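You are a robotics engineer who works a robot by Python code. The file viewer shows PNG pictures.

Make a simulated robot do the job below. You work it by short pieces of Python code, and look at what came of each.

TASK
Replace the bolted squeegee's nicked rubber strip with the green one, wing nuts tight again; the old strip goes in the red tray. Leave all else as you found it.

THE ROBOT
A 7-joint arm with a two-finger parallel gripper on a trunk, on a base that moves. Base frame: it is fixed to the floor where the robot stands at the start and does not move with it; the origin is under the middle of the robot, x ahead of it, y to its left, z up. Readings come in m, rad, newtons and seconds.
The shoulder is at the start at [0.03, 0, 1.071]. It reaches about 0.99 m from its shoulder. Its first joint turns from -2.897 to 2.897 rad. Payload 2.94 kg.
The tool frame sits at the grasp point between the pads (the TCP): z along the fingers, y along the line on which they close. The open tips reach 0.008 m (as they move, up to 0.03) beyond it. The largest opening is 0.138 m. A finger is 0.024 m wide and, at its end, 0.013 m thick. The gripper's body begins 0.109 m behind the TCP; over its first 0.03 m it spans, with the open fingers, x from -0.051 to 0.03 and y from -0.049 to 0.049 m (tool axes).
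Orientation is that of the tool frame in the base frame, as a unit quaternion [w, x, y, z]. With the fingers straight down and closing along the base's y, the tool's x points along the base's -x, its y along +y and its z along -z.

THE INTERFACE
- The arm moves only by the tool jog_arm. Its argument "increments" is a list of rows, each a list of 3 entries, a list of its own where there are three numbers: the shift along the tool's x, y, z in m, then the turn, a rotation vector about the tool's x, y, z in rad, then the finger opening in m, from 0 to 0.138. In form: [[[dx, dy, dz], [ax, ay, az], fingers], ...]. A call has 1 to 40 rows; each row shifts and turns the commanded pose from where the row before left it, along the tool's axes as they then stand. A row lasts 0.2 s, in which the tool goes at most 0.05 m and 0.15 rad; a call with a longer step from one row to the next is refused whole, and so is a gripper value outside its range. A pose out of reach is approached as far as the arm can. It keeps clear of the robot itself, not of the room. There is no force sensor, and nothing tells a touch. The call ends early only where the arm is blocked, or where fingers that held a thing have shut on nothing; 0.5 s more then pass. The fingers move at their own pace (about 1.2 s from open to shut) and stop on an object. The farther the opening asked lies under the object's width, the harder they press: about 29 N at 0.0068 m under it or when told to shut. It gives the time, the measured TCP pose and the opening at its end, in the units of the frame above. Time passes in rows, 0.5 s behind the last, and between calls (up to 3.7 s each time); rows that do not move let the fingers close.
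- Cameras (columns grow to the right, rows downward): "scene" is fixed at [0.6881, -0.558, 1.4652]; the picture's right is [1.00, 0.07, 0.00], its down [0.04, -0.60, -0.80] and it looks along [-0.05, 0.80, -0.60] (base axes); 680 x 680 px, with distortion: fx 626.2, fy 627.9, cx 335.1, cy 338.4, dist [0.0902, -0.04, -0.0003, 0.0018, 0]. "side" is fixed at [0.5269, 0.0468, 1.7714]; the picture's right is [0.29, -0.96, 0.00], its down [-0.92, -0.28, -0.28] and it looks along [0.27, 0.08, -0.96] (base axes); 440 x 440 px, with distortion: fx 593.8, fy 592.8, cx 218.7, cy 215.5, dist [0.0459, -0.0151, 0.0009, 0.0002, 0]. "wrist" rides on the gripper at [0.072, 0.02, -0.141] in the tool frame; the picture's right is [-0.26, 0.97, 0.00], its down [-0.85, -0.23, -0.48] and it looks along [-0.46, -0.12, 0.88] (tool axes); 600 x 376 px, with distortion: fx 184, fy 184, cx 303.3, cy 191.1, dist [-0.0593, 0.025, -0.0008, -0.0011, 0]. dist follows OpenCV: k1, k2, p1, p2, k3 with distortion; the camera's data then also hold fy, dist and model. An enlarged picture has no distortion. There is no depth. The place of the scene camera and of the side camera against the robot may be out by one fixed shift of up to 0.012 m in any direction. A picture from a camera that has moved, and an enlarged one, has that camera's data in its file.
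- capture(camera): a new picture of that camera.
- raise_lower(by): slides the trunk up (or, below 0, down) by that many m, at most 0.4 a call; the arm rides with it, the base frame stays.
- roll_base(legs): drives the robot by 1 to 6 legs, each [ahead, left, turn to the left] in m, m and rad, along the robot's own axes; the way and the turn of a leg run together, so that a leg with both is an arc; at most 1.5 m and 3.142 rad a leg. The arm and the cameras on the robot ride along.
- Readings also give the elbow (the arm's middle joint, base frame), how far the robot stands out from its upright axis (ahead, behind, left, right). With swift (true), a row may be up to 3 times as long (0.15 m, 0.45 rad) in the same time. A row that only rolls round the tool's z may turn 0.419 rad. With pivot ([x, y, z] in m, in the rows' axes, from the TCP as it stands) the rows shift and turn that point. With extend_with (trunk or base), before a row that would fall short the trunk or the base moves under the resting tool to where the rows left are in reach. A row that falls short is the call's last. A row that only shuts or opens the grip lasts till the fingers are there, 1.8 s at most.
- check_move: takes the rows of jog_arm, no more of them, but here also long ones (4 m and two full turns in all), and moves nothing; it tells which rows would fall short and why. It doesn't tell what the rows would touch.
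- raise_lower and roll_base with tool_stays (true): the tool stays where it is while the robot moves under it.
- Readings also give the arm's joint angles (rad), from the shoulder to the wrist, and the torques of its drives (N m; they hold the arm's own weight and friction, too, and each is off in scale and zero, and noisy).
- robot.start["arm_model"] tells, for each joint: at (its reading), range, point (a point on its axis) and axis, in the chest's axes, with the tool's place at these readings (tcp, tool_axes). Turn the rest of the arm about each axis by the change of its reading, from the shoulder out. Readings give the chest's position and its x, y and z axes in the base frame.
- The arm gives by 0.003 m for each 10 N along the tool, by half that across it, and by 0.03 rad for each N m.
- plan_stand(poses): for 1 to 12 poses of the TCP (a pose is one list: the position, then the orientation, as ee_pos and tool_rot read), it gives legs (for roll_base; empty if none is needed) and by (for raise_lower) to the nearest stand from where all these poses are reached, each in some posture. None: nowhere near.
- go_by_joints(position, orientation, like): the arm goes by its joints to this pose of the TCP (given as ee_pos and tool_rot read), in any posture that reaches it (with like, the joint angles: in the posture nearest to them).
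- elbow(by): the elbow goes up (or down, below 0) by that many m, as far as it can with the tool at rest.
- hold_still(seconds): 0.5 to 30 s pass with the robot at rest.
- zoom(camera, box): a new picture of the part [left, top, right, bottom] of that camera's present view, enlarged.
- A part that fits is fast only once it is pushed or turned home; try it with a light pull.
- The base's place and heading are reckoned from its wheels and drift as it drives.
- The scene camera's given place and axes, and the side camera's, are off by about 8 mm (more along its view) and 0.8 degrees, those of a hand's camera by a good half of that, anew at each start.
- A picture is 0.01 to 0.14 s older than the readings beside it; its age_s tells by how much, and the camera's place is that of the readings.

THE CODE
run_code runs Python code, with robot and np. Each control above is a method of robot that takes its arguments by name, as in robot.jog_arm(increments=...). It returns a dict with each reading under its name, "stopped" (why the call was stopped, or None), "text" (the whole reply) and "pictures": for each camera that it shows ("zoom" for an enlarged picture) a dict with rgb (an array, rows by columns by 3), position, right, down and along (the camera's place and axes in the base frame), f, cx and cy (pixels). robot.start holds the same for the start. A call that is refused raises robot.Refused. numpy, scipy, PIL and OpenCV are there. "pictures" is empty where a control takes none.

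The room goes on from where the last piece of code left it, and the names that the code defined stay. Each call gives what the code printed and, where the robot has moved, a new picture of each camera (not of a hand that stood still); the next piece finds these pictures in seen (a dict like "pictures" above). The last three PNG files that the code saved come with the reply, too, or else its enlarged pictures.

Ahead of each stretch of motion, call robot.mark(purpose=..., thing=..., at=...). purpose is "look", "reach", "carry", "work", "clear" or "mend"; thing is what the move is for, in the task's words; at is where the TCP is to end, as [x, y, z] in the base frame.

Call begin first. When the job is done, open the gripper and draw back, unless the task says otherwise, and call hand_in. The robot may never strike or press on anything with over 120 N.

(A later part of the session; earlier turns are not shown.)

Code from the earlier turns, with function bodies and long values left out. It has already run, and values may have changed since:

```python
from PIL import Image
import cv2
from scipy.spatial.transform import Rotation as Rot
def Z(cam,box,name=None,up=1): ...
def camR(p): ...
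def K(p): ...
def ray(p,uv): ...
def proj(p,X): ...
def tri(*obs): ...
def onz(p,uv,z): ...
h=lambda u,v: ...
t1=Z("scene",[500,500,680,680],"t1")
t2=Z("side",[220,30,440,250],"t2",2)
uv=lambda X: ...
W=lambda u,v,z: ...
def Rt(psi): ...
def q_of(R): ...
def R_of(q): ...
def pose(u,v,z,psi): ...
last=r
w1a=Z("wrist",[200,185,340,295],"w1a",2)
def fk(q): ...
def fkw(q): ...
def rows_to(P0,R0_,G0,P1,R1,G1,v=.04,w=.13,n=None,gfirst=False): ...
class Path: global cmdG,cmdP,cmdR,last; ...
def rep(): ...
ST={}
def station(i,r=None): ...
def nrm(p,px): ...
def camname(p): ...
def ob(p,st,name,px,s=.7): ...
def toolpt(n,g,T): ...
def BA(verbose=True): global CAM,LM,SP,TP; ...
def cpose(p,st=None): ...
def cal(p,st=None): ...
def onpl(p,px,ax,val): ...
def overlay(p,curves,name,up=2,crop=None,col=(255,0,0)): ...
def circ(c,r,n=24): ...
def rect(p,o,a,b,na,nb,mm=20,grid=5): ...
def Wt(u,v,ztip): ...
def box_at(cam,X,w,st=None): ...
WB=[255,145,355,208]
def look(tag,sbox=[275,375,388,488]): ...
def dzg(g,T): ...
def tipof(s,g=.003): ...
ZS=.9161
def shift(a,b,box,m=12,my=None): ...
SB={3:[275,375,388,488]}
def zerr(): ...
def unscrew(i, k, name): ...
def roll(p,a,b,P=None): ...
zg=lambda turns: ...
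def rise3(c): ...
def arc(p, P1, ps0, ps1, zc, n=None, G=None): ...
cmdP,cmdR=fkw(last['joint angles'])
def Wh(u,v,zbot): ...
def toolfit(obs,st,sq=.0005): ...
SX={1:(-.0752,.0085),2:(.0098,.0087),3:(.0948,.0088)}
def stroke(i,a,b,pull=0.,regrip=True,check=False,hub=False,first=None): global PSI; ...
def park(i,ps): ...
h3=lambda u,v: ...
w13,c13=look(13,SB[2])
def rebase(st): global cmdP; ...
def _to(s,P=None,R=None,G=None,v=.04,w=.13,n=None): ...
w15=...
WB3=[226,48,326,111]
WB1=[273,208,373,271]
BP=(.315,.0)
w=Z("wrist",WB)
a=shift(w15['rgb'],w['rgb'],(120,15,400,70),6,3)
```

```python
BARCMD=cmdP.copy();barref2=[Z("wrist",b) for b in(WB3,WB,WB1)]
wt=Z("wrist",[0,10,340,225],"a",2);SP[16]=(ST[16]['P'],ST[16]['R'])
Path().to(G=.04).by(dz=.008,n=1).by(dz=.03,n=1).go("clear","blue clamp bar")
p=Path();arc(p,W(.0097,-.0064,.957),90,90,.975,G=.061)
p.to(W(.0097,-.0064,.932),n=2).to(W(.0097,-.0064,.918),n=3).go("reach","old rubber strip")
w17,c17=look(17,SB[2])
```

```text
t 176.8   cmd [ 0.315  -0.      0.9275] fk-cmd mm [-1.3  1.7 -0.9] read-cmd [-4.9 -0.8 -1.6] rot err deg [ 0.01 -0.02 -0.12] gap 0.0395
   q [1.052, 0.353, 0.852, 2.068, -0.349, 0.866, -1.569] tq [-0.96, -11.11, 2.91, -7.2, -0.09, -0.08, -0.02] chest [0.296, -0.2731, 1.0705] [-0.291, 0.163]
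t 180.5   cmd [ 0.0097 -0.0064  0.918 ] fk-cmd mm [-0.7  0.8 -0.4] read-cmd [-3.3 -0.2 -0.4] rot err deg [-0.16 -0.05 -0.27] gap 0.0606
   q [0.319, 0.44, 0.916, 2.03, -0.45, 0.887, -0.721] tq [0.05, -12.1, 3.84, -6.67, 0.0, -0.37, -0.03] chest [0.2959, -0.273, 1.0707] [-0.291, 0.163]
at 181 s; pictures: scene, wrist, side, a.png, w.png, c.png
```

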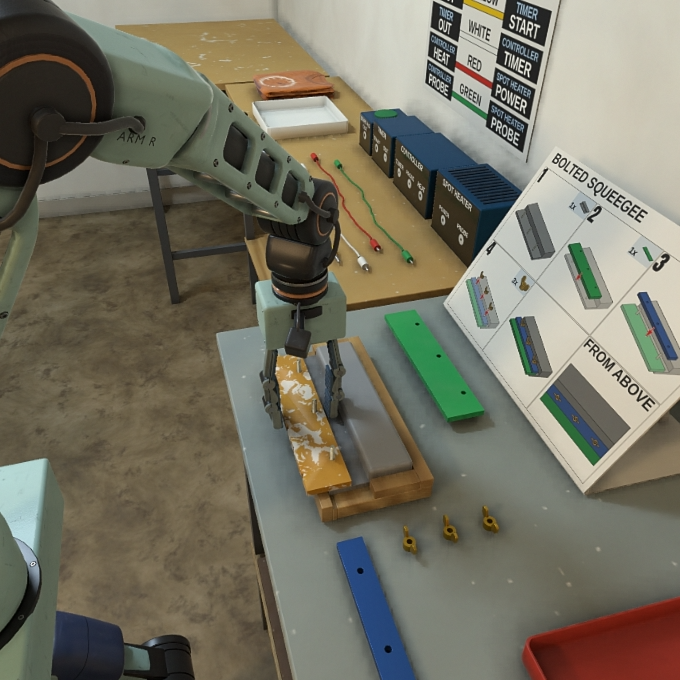

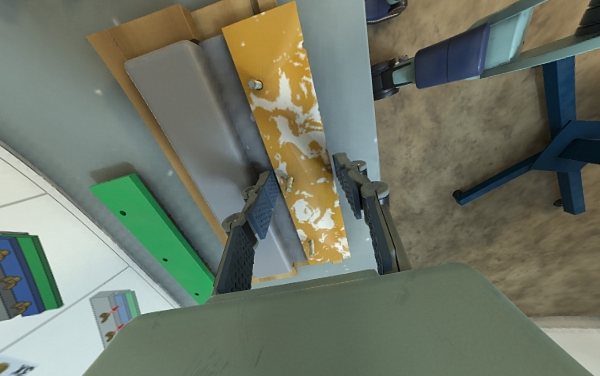

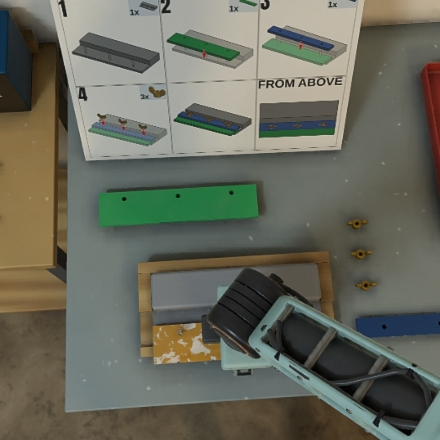

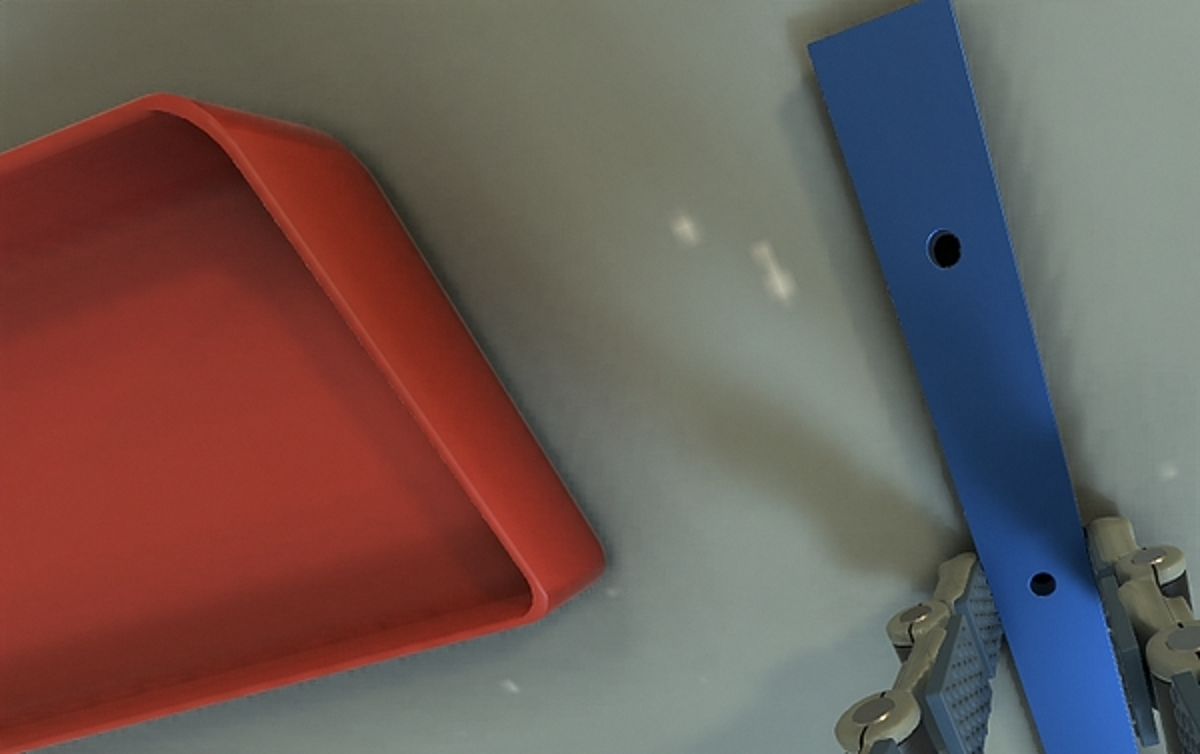

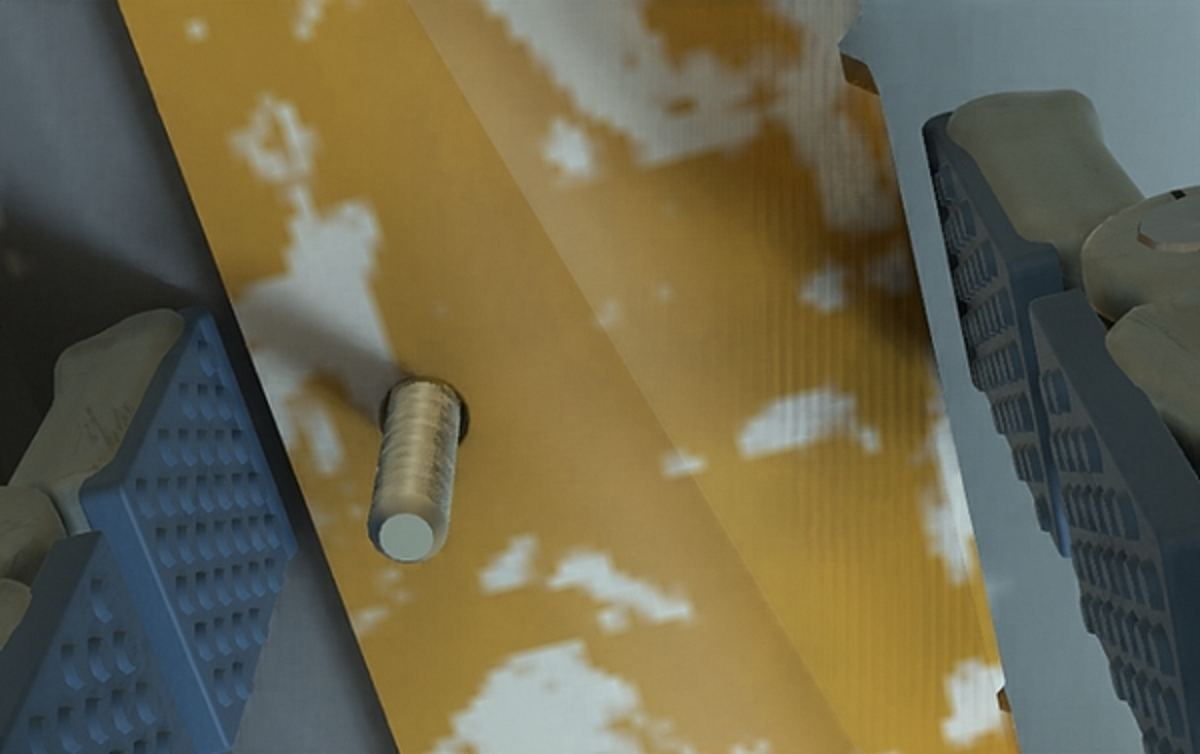

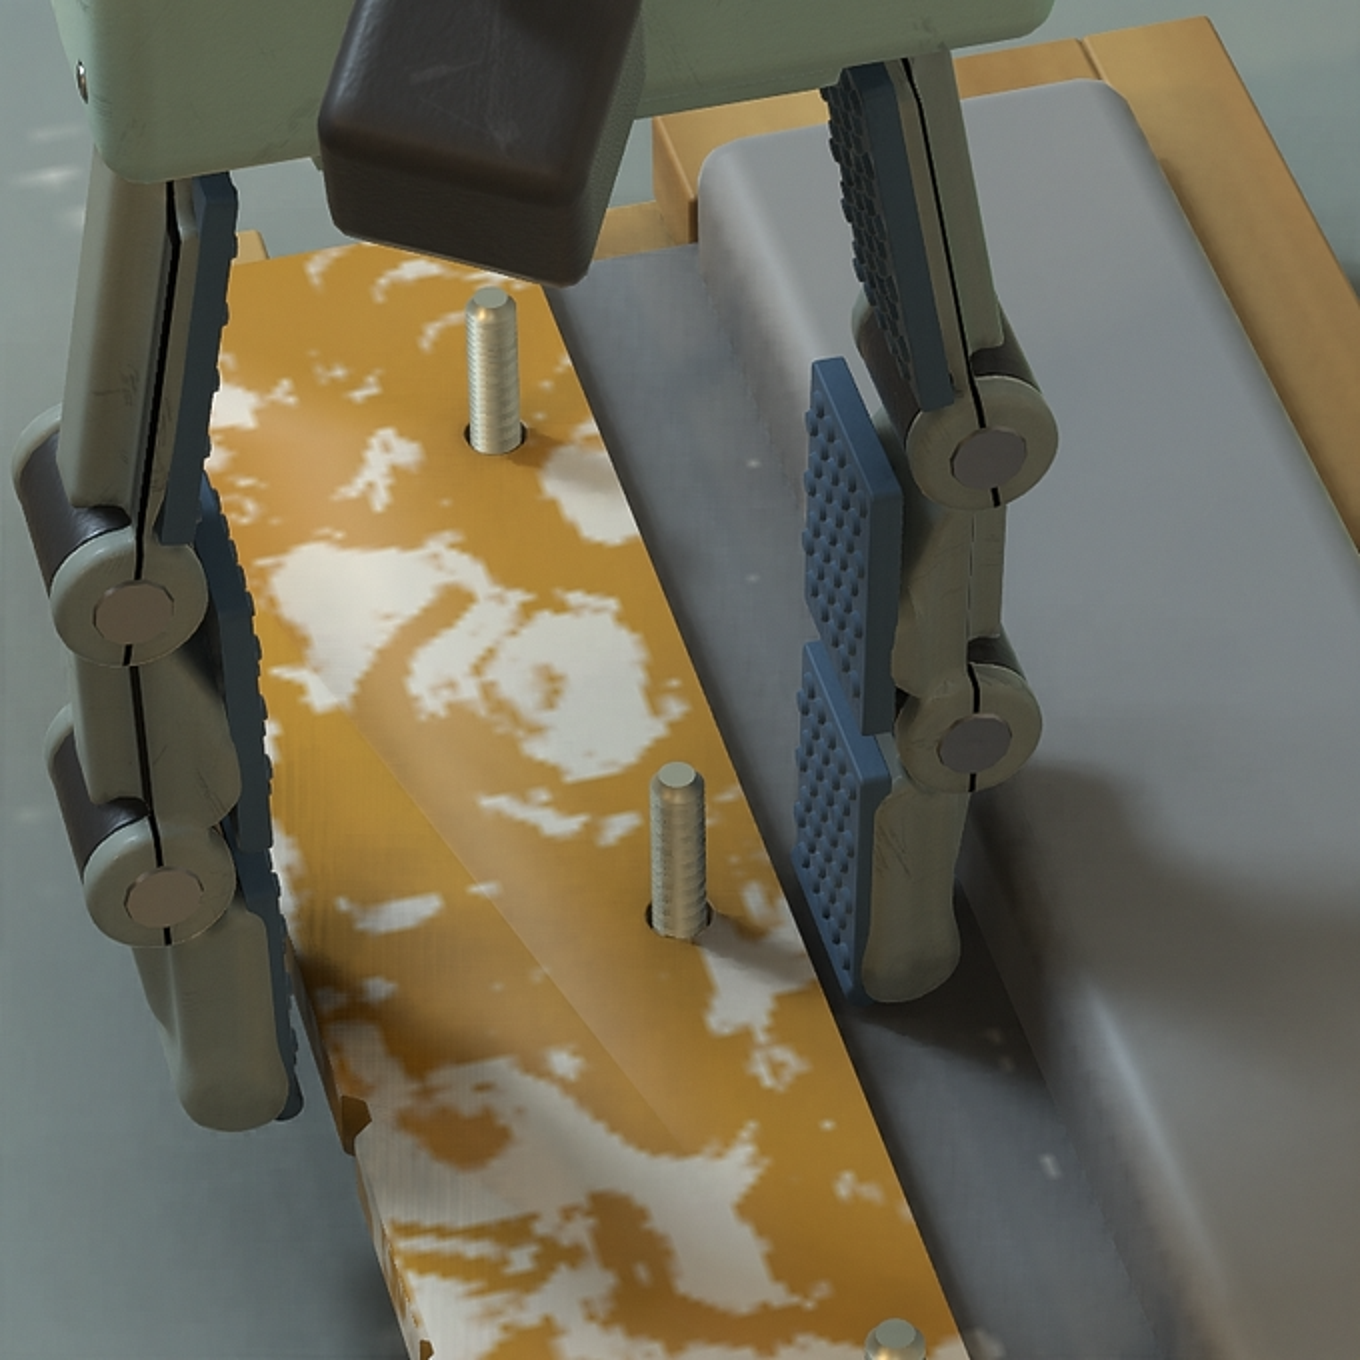

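```python
toolfit([(w17,'stud2',h(406,538)),(c17,'stud2',h(677,775)),(c17,('A',1,1),h(165,898)),(c17,('A',1,-1),h(974,744)),(c17,('B',1,1),h(134,613)),(c17,('B',1,-1),h(989,458))],17)
A=cal(wt,16);T1=cal(t1);T2=cal(t2);A1=cal(w1a,1)
for z in(.885,.889):
    print(z,'wrist',[onz(A,h(*px),z)[:2] for px in[(0,176),(150,111),(250,185),(520,570),(500,617),(0,725)]])
    print('  scene',[onz(T1,px,z)[:2] for px in[(130,522),(678,366),(115,560),(176,678)]],' side',[onz(T2,h(*px),z)[:2] for px in[(826,150),(879,480),(879,137)]])
    print('  w1a',[onz(A1,h(*px),z)[:2] for px in[(341,280),(570,688),(805,648)]])
for tv in(.275,.26):
    p=Path().by(dz=.06,n=2);arc(p,W(.409,tv,.965),90,0,.985,n=20);p.to(W(.409,tv,.893),n=4).check()
```

```text
cost 5.6 tcp [ 0.0097 -0.006   0.9186] tcp-cmd mm [-0.0093  0.4524  0.613 ] tip-cmd [0.0141 0.3902] squeegee shift [-0.3421 -0.0586] z axis [ 0.0009 -0.0023 -1.    ]
0.885 wrist [array([0.4564, 0.1685]), array([0.4565, 0.1323]), array([0.4428, 0.124 ]), array([0.3612, 0.1256]), array([0.3512, 0.1392]), array([0.3594, 0.3008])]
  scene [array([0.3483, 0.1331]), array([0.3506, 0.2931]), array([0.3558, 0.1247]), array([0.3849, 0.1241])]  side [array([0.3567, 0.422 ]), array([0.354 , 0.2726]), array([0.3801, 0.4269])]
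  w1a [array([0.4578, 0.1487]), array([0.4616, 0.3841]), array([0.3544, 0.3846])]
0.889 wrist [array([0.4544, 0.1634]), array([0.4545, 0.1282]), array([0.4412, 0.1202]), array([0.3619, 0.1217]), array([0.3521, 0.1349]), array([0.3601, 0.2921])]
  scene [array([0.3499, 0.1313]), array([0.3522, 0.2902]), array([0.3574, 0.1229]), array([0.3863, 0.1224])]  side [array([0.3549, 0.4198]), array([0.3522, 0.271 ]), array([0.3782, 0.4246])]
  w1a [array([0.455, 0.146]), array([0.4587, 0.3786]), array([0.3528, 0.3792])]
every row is in reach
every row is in reach
at 181 s; pictures: scene, wrist, side
```

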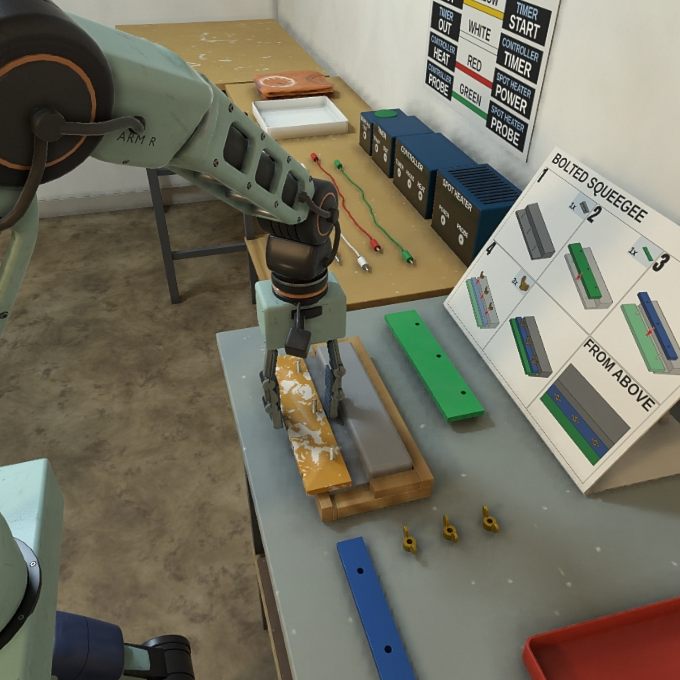

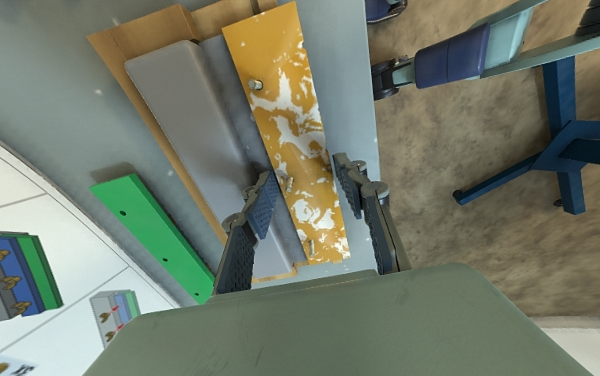

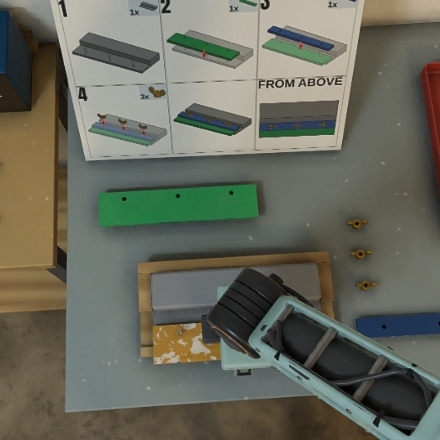

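```python
rebase(17)
Path().to(W(.0095,-.0064,.9182),n=1).to(G=.047).go("reach","old rubber strip")
WS3=[206,54,306,117];WS2=[240,145,340,208];WS1=[262,215,362,278]
oldref0=[Z("wrist",b) for b in(WS3,WS2,WS1)];OLDCMD=cmdP.copy();OLDQ=last['joint angles']
if .051<last['finger_gap']<.056:
    Path().by(dz=.012,n=6).go("carry","old rubber strip")
    w18,c18=look(18,[260,345,400,500])
```

```text
t 181.8   cmd [ 0.0095 -0.0064  0.9182] fk-cmd mm [-1.  -0.  -0.1] read-cmd [-3.3 -0.2 -0.1] rot err deg [ 0.25 -0.08 -0.07] gap 0.0545
   q [0.319, 0.433, 0.918, 2.037, -0.452, 0.88, -0.719] tq [-0.94, -10.31, 4.0, -5.86, 0.42, 0.11, -0.01] chest [0.2959, -0.2731, 1.0706] [-0.291, 0.163]
t 183.4   cmd [ 0.0095 -0.0064  0.9302] fk-cmd mm [-1.5  0.4 -0.7] read-cmd [-4.  -0.6 -3.1] rot err deg [ 0.19  0.01 -0.1 ] gap 0.0545
   q [0.335, 0.414, 0.935, 2.023, -0.426, 0.906, -0.74] tq [-0.24, -12.0, 3.93, -7.65, 0.01, -0.1, -0.03] chest [0.2959, -0.2729, 1.0706] [-0.291, 0.163]
at 183 s; pictures: scene, wrist, side, w.png, c.png
```

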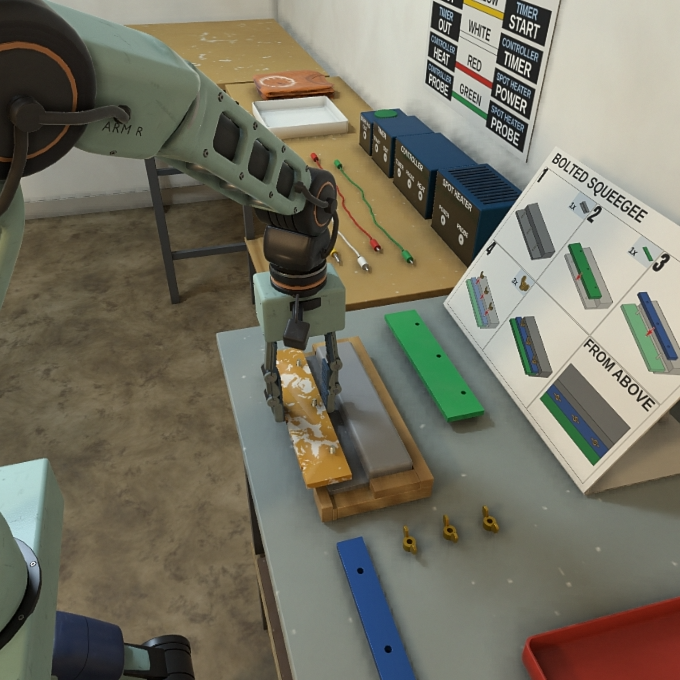

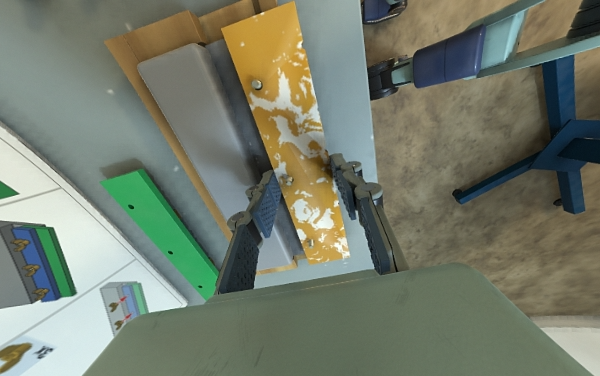

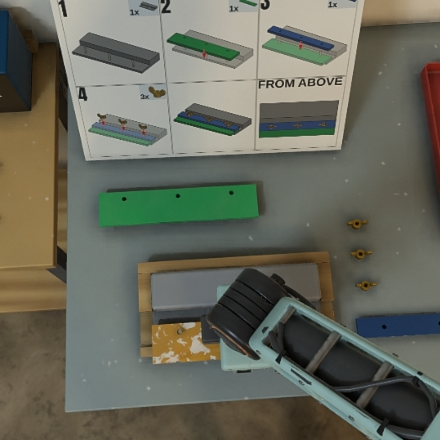

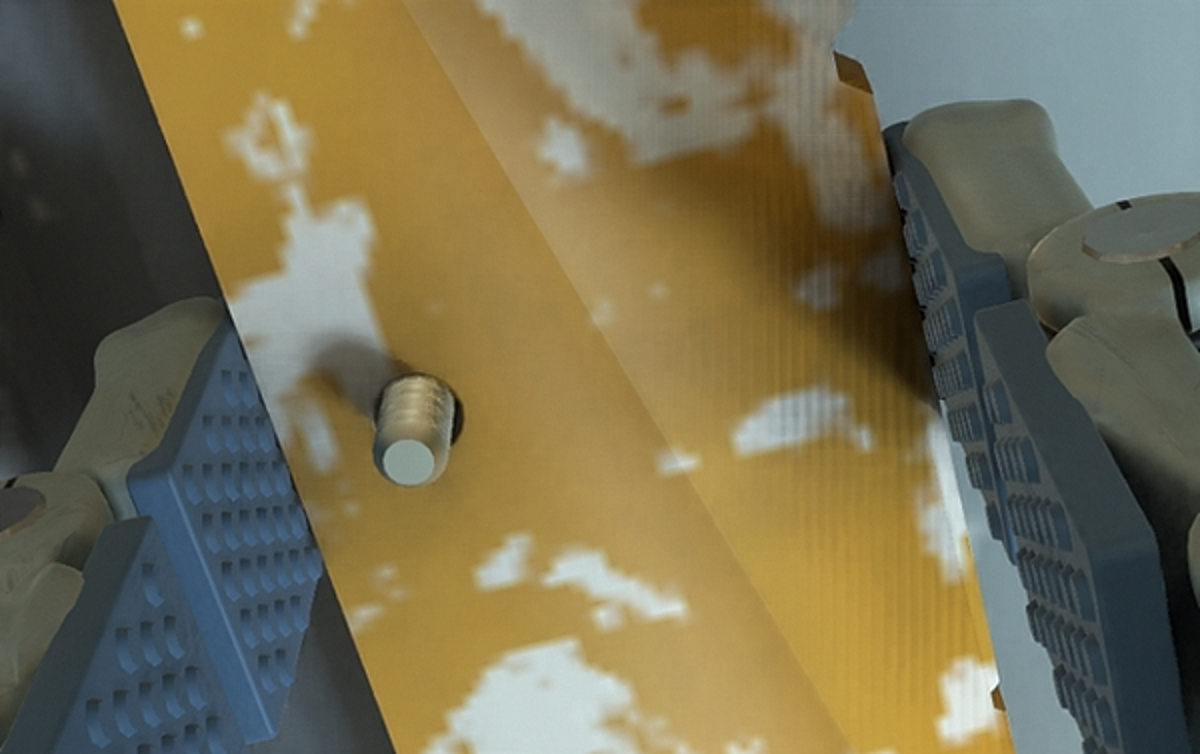

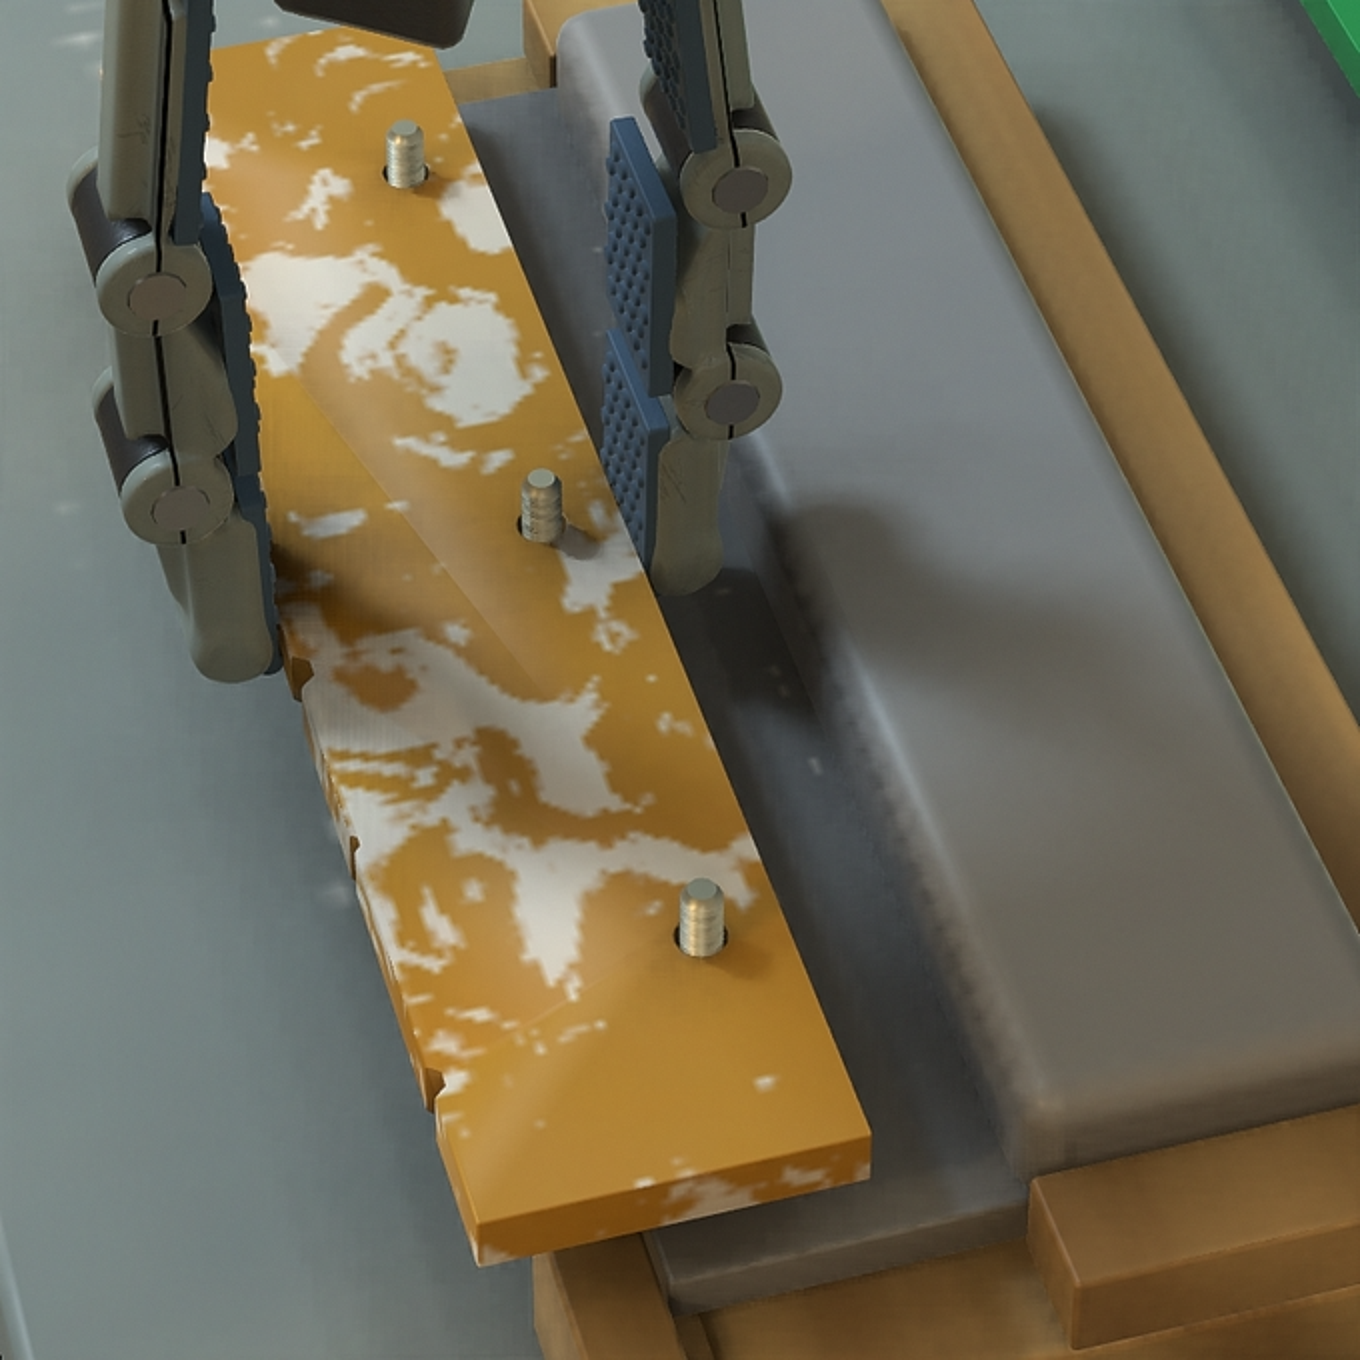

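```python
Path().by(dz=.021,n=9).go("carry","old rubber strip")
oldref1=[Z("wrist",b) for b in(WS3,WS2,WS1)];oldc1=Z("scene",[260,335,400,500]);station(19);OLDCMD1=cmdP.copy()
if not last['stopped'] and zerr()>-2.5:
    p=Path().by(dz=.005,n=2).by(dz=.01,n=1);arc(p,W(.4055,.266,.955),90,-1,.985,n=20);p.to(W(.4055,.266,.928),n=2).go("carry","old rubber strip")
    station(20);w20=Z("wrist",[150,0,480,300],"w",2);c20=Z("scene",[480,480,680,680],"c")
```

```text
t 185.5   cmd [ 0.0095 -0.0064  0.9512] fk-cmd mm [-1.5 -0.6 -0.6] read-cmd [-4.1 -1.1 -2.7] rot err deg [ 0.08 -0.01 -0.07] gap 0.0545
   q [0.365, 0.375, 0.965, 2.0, -0.379, 0.955, -0.778] tq [-0.29, -11.03, 3.78, -8.2, 0.06, -0.09, -0.04] chest [0.2959, -0.2729, 1.0706] [-0.291, 0.163]
t 191.0   cmd [0.4055 0.266  0.928 ] fk-cmd mm [-1.2  0.8 -1.5] read-cmd [-5.2  1.2 -1.9] rot err deg [ 0.15 -0.12  0.2 ] gap 0.0545
   q [0.454, 1.082, 0.414, 0.665, -0.368, 1.438, -0.187] tq [-0.44, -26.11, 2.89, -8.54, -0.07, -0.15, -0.01] chest [0.2959, -0.2729, 1.0711] [-0.291, 0.163]
at 191 s; pictures: scene, wrist, side, w.png, c.png
```

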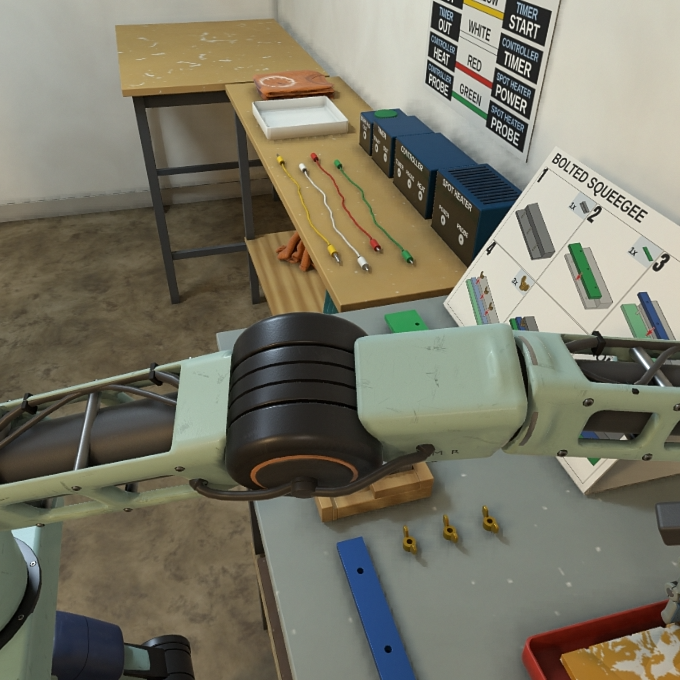

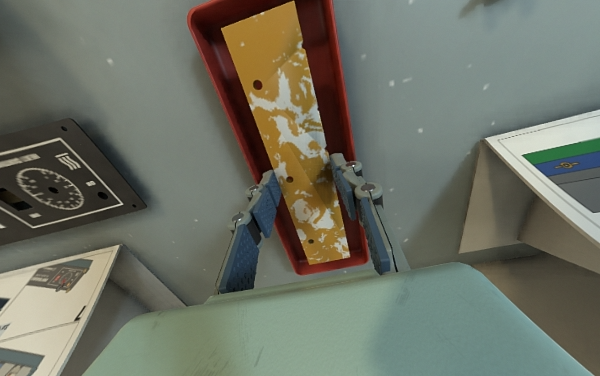

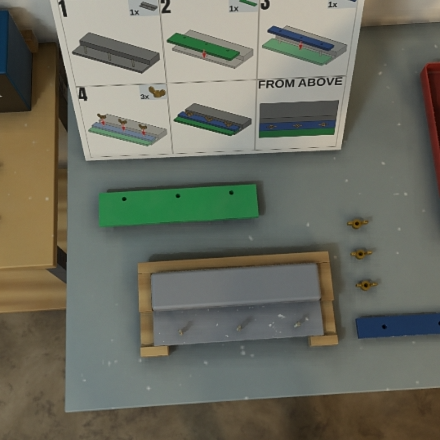

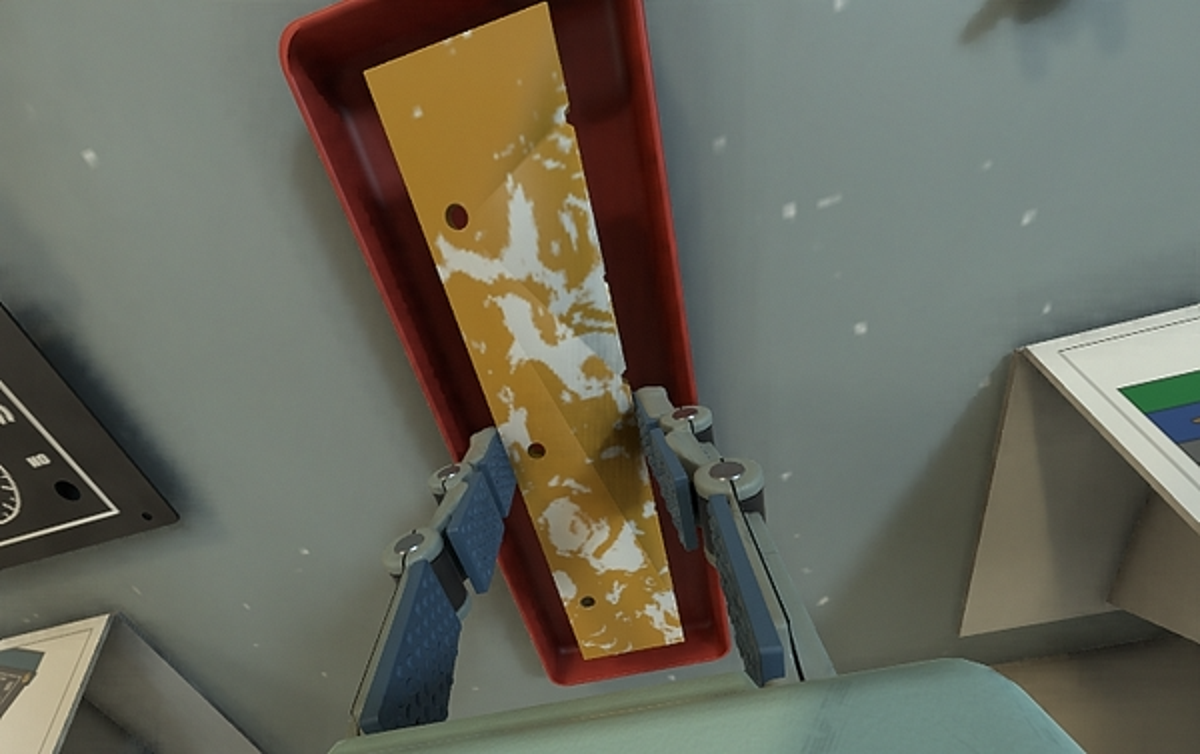

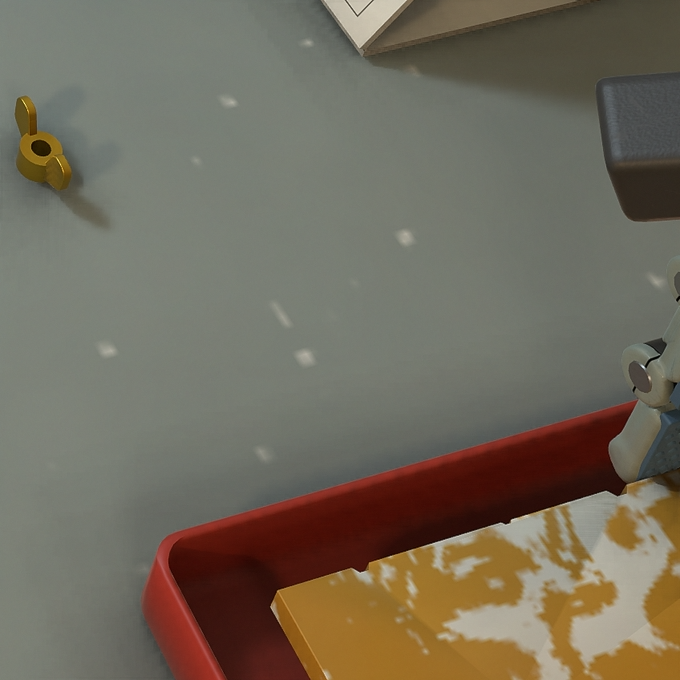

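```python
A=cal(w20,(ST[20]['P'],ST[20]['R']))
print([onz(A,h(*px),.886)[:2] for px in[(292,70),(440,420),(645,30),(690,380),(640,668)]])
Path().to(W(.406,.267,.903),n=3).to(W(.406,.267,.8945),n=4).go("carry","old rubber strip")
w=Z("wrist",[200,100,400,225],"w",2)
sb=[Z("side",box_at('side',[*SX[i],ZS],74)) for i in(1,2,3)]
Image.fromarray(np.hstack([cv2.resize(x['rgb'][160:280,160:280],None,fx=4,fy=4,interpolation=cv2.INTER_CUBIC) for x in sb])).save('s.png')
```

```text
[array([0.4558, 0.1294]), array([0.4587, 0.2483]), array([0.3489, 0.1505]), array([0.3519, 0.2604]), array([0.4075, 0.4288])]
t 192.7   cmd [0.406  0.267  0.8945] fk-cmd mm [-2.   0.4 -1.7] read-cmd [-5.  -1.2 -1. ] rot err deg [-0.    0.01  0.35] gap 0.0545
   q [0.459, 1.108, 0.405, 0.712, -0.368, 1.37, -0.182] tq [-0.04, -23.8, 3.05, -7.81, 0.13, 0.09, -0.07] chest [0.2957, -0.273, 1.0712] [-0.291, 0.163]
at 193 s; pictures: scene, wrist, side, w.png, s.png
```

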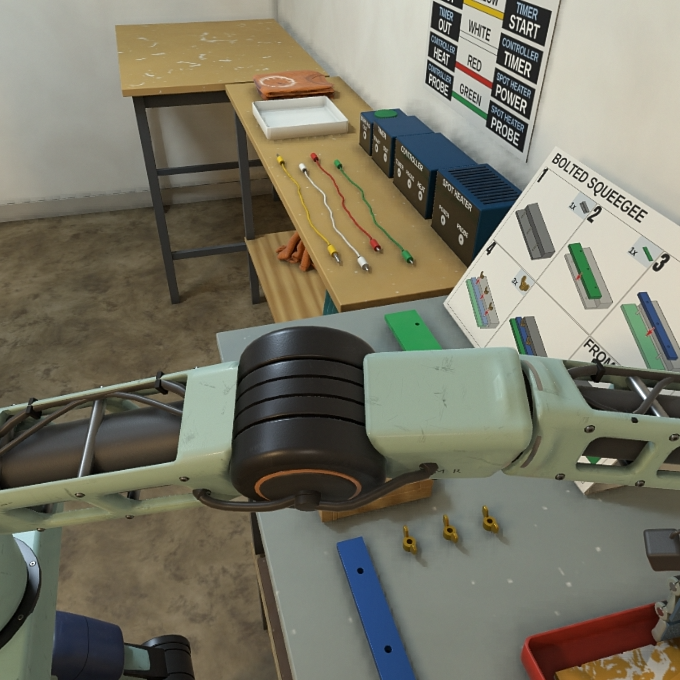

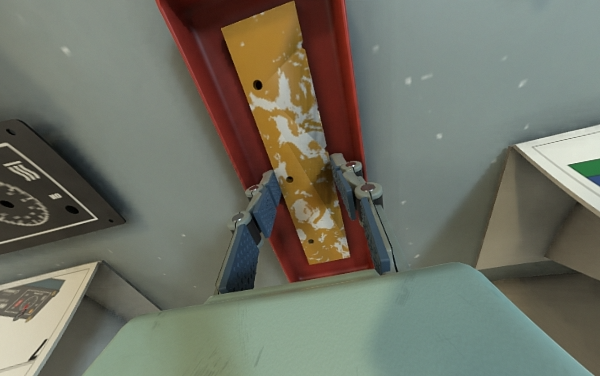

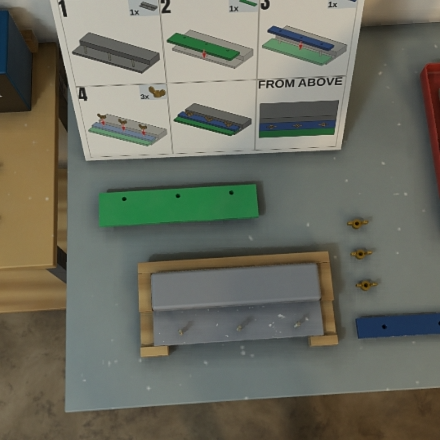

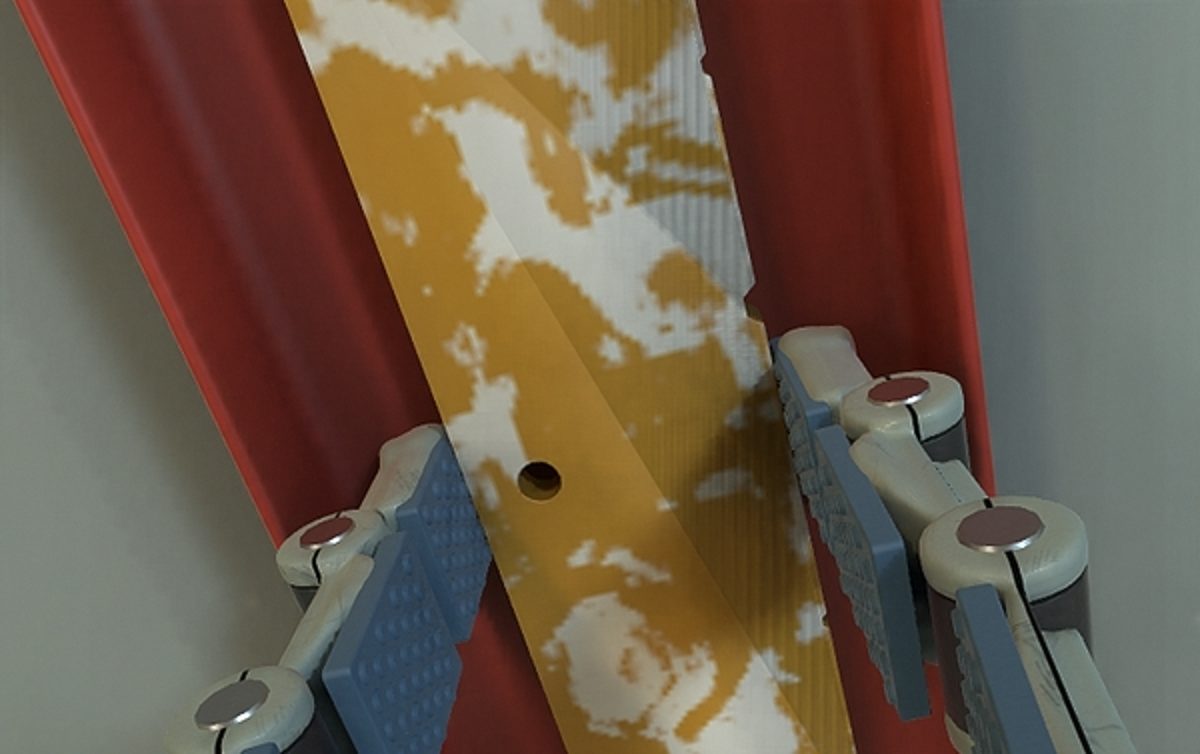

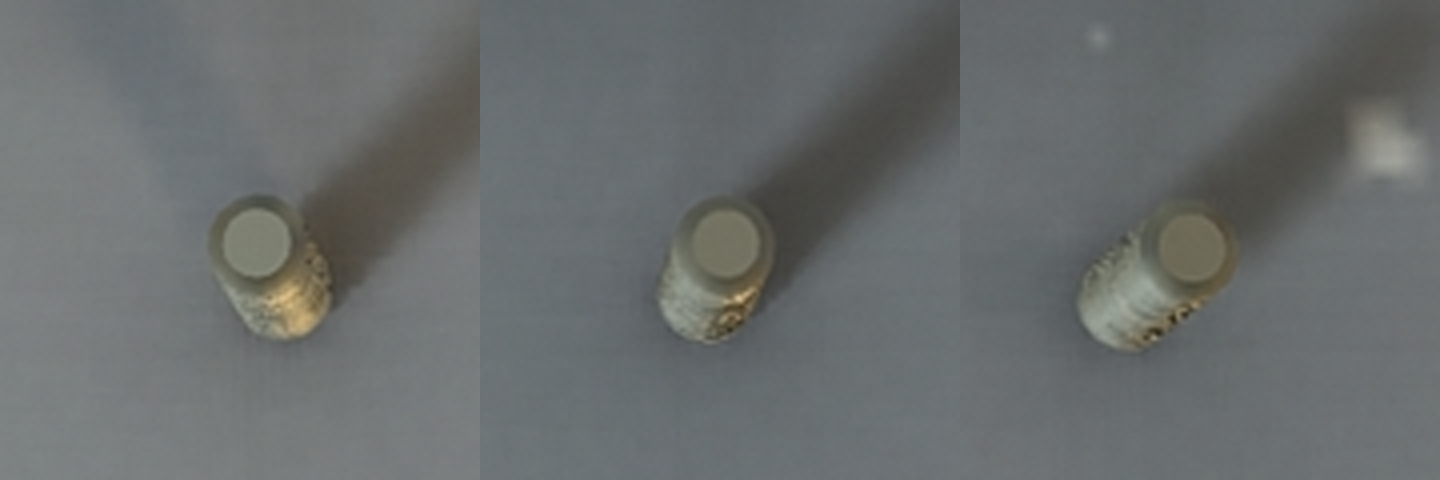

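```python
for i,(p_,px) in enumerate(zip(sb,[(256,243),(725-480,243),(1190-960,247)])):
    print(onz(cal(p_),(160+(px[0]+.5)/4-.5,160+(px[1]+.5)/4-.5),ZS))
Path().to(G=.062).by(dz=.01,n=1).by(dz=.035,n=1).go("clear","old rubber strip")
def curve(p,pts,ps0,ps1,n,G=None):
    from math import comb
    C=np.array([p.P.copy()]+pts);m=len(C)-1
    for j in range(1,n+1):
        t=j/n;s=.5*t+.5*t*t*(3-2*t)
        p.to(sum(comb(m,k)*s**k*(1-s)**(m-k)*C[k] for k in range(m+1)),Rt(ps0+(ps1-ps0)*t),G,n=1)
    return p
GC=(-.0697,.2077)
p=Path();curve(p,[W(.36,.13,.975),W(-.05,.19,.975),W(*GC,.938)],-1,90,15,G=.066)
p.to(W(*GC,.915),n=2).to(W(*GC,.9035),n=2)
print(max(np.linalg.norm(r[0]) for r in p.rows));p.check().go("reach","green strip")
w21,c21=look(21,box_at('scene',[*GC,.90],125))
```

```text
[-0.0748  0.0083  0.9161]
[0.0099 0.0086 0.9161]
[0.0946 0.0088 0.9161]
t 194.2   cmd [0.406  0.267  0.9395] fk-cmd mm [-1.9  0.8 -2.7] read-cmd [-4.2  0.1 -2.9] rot err deg [ 0.06 -0.    0.3 ] gap 0.0615
   q [0.443, 1.086, 0.403, 0.623, -0.356, 1.473, -0.199] tq [-0.86, -24.7, 2.45, -8.71, -0.06, -0.05, 0.0] chest [0.2961, -0.273, 1.0711] [-0.291, 0.163]
0.05518387445622136
every row is in reach
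Traceback (most recent call last):
  File "code51", line 15, in <module>
    print(max(np.linalg.norm(r[0]) for r in p.rows));p.check().go("reach","green strip")
                                                     ~~~~~~~~~~~~^^^^^^^^^^^^^^^^^^^^^^^
  File "code11", line 42, in go
    last=robot.jog_arm(increments=s.rows,**k)
Refused: row 7 steps farther than a row can; nothing moved
at 194 s; pictures: scene, wrist, side
```

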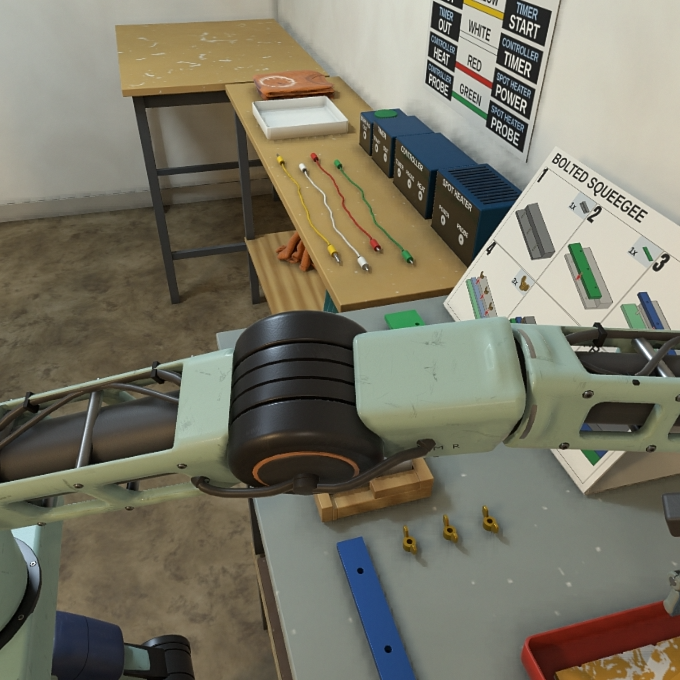

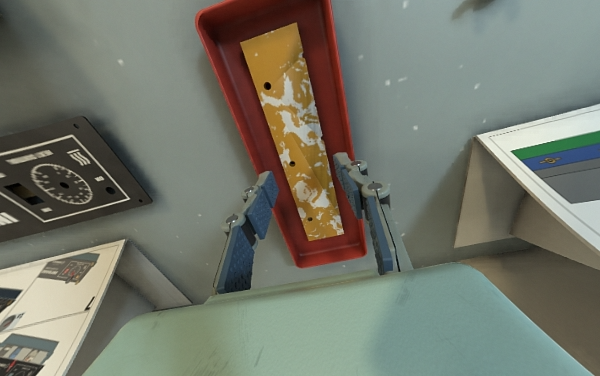

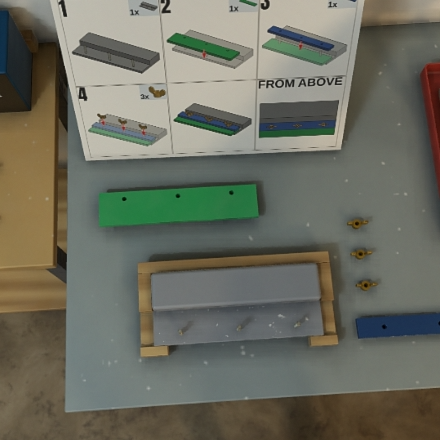

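```python
p=Path();curve(p,[W(.36,.13,.975),W(-.05,.19,.975),W(*GC,.938)],-1,90,18,G=.066)
p.to(W(*GC,.915),n=2).to(W(*GC,.9035),n=2)
print(max(np.linalg.norm(r[0]) for r in p.rows));p.check().go("reach","green strip")
w21,c21=look(21,box_at('scene',[*GC,.89],135))
```

```text
0.04595095211200743
every row is in reach
t 199.1   cmd [-0.0697  0.2077  0.9035] fk-cmd mm [-1.6 -0.8 -2.5] read-cmd [-5.1 -2.  -1. ] rot err deg [-0.23 -0.08 -0.04] gap 0.0657
   q [-0.07, 1.018, 0.757, 1.033, -0.649, 1.309, -0.843] tq [-0.3, -23.2, 5.36, -6.86, 0.01, -0.18, -0.02] chest [0.2961, -0.2741, 1.0712] [-0.291, 0.163]
at 199 s; pictures: scene, wrist, side, w.png, c.png
```

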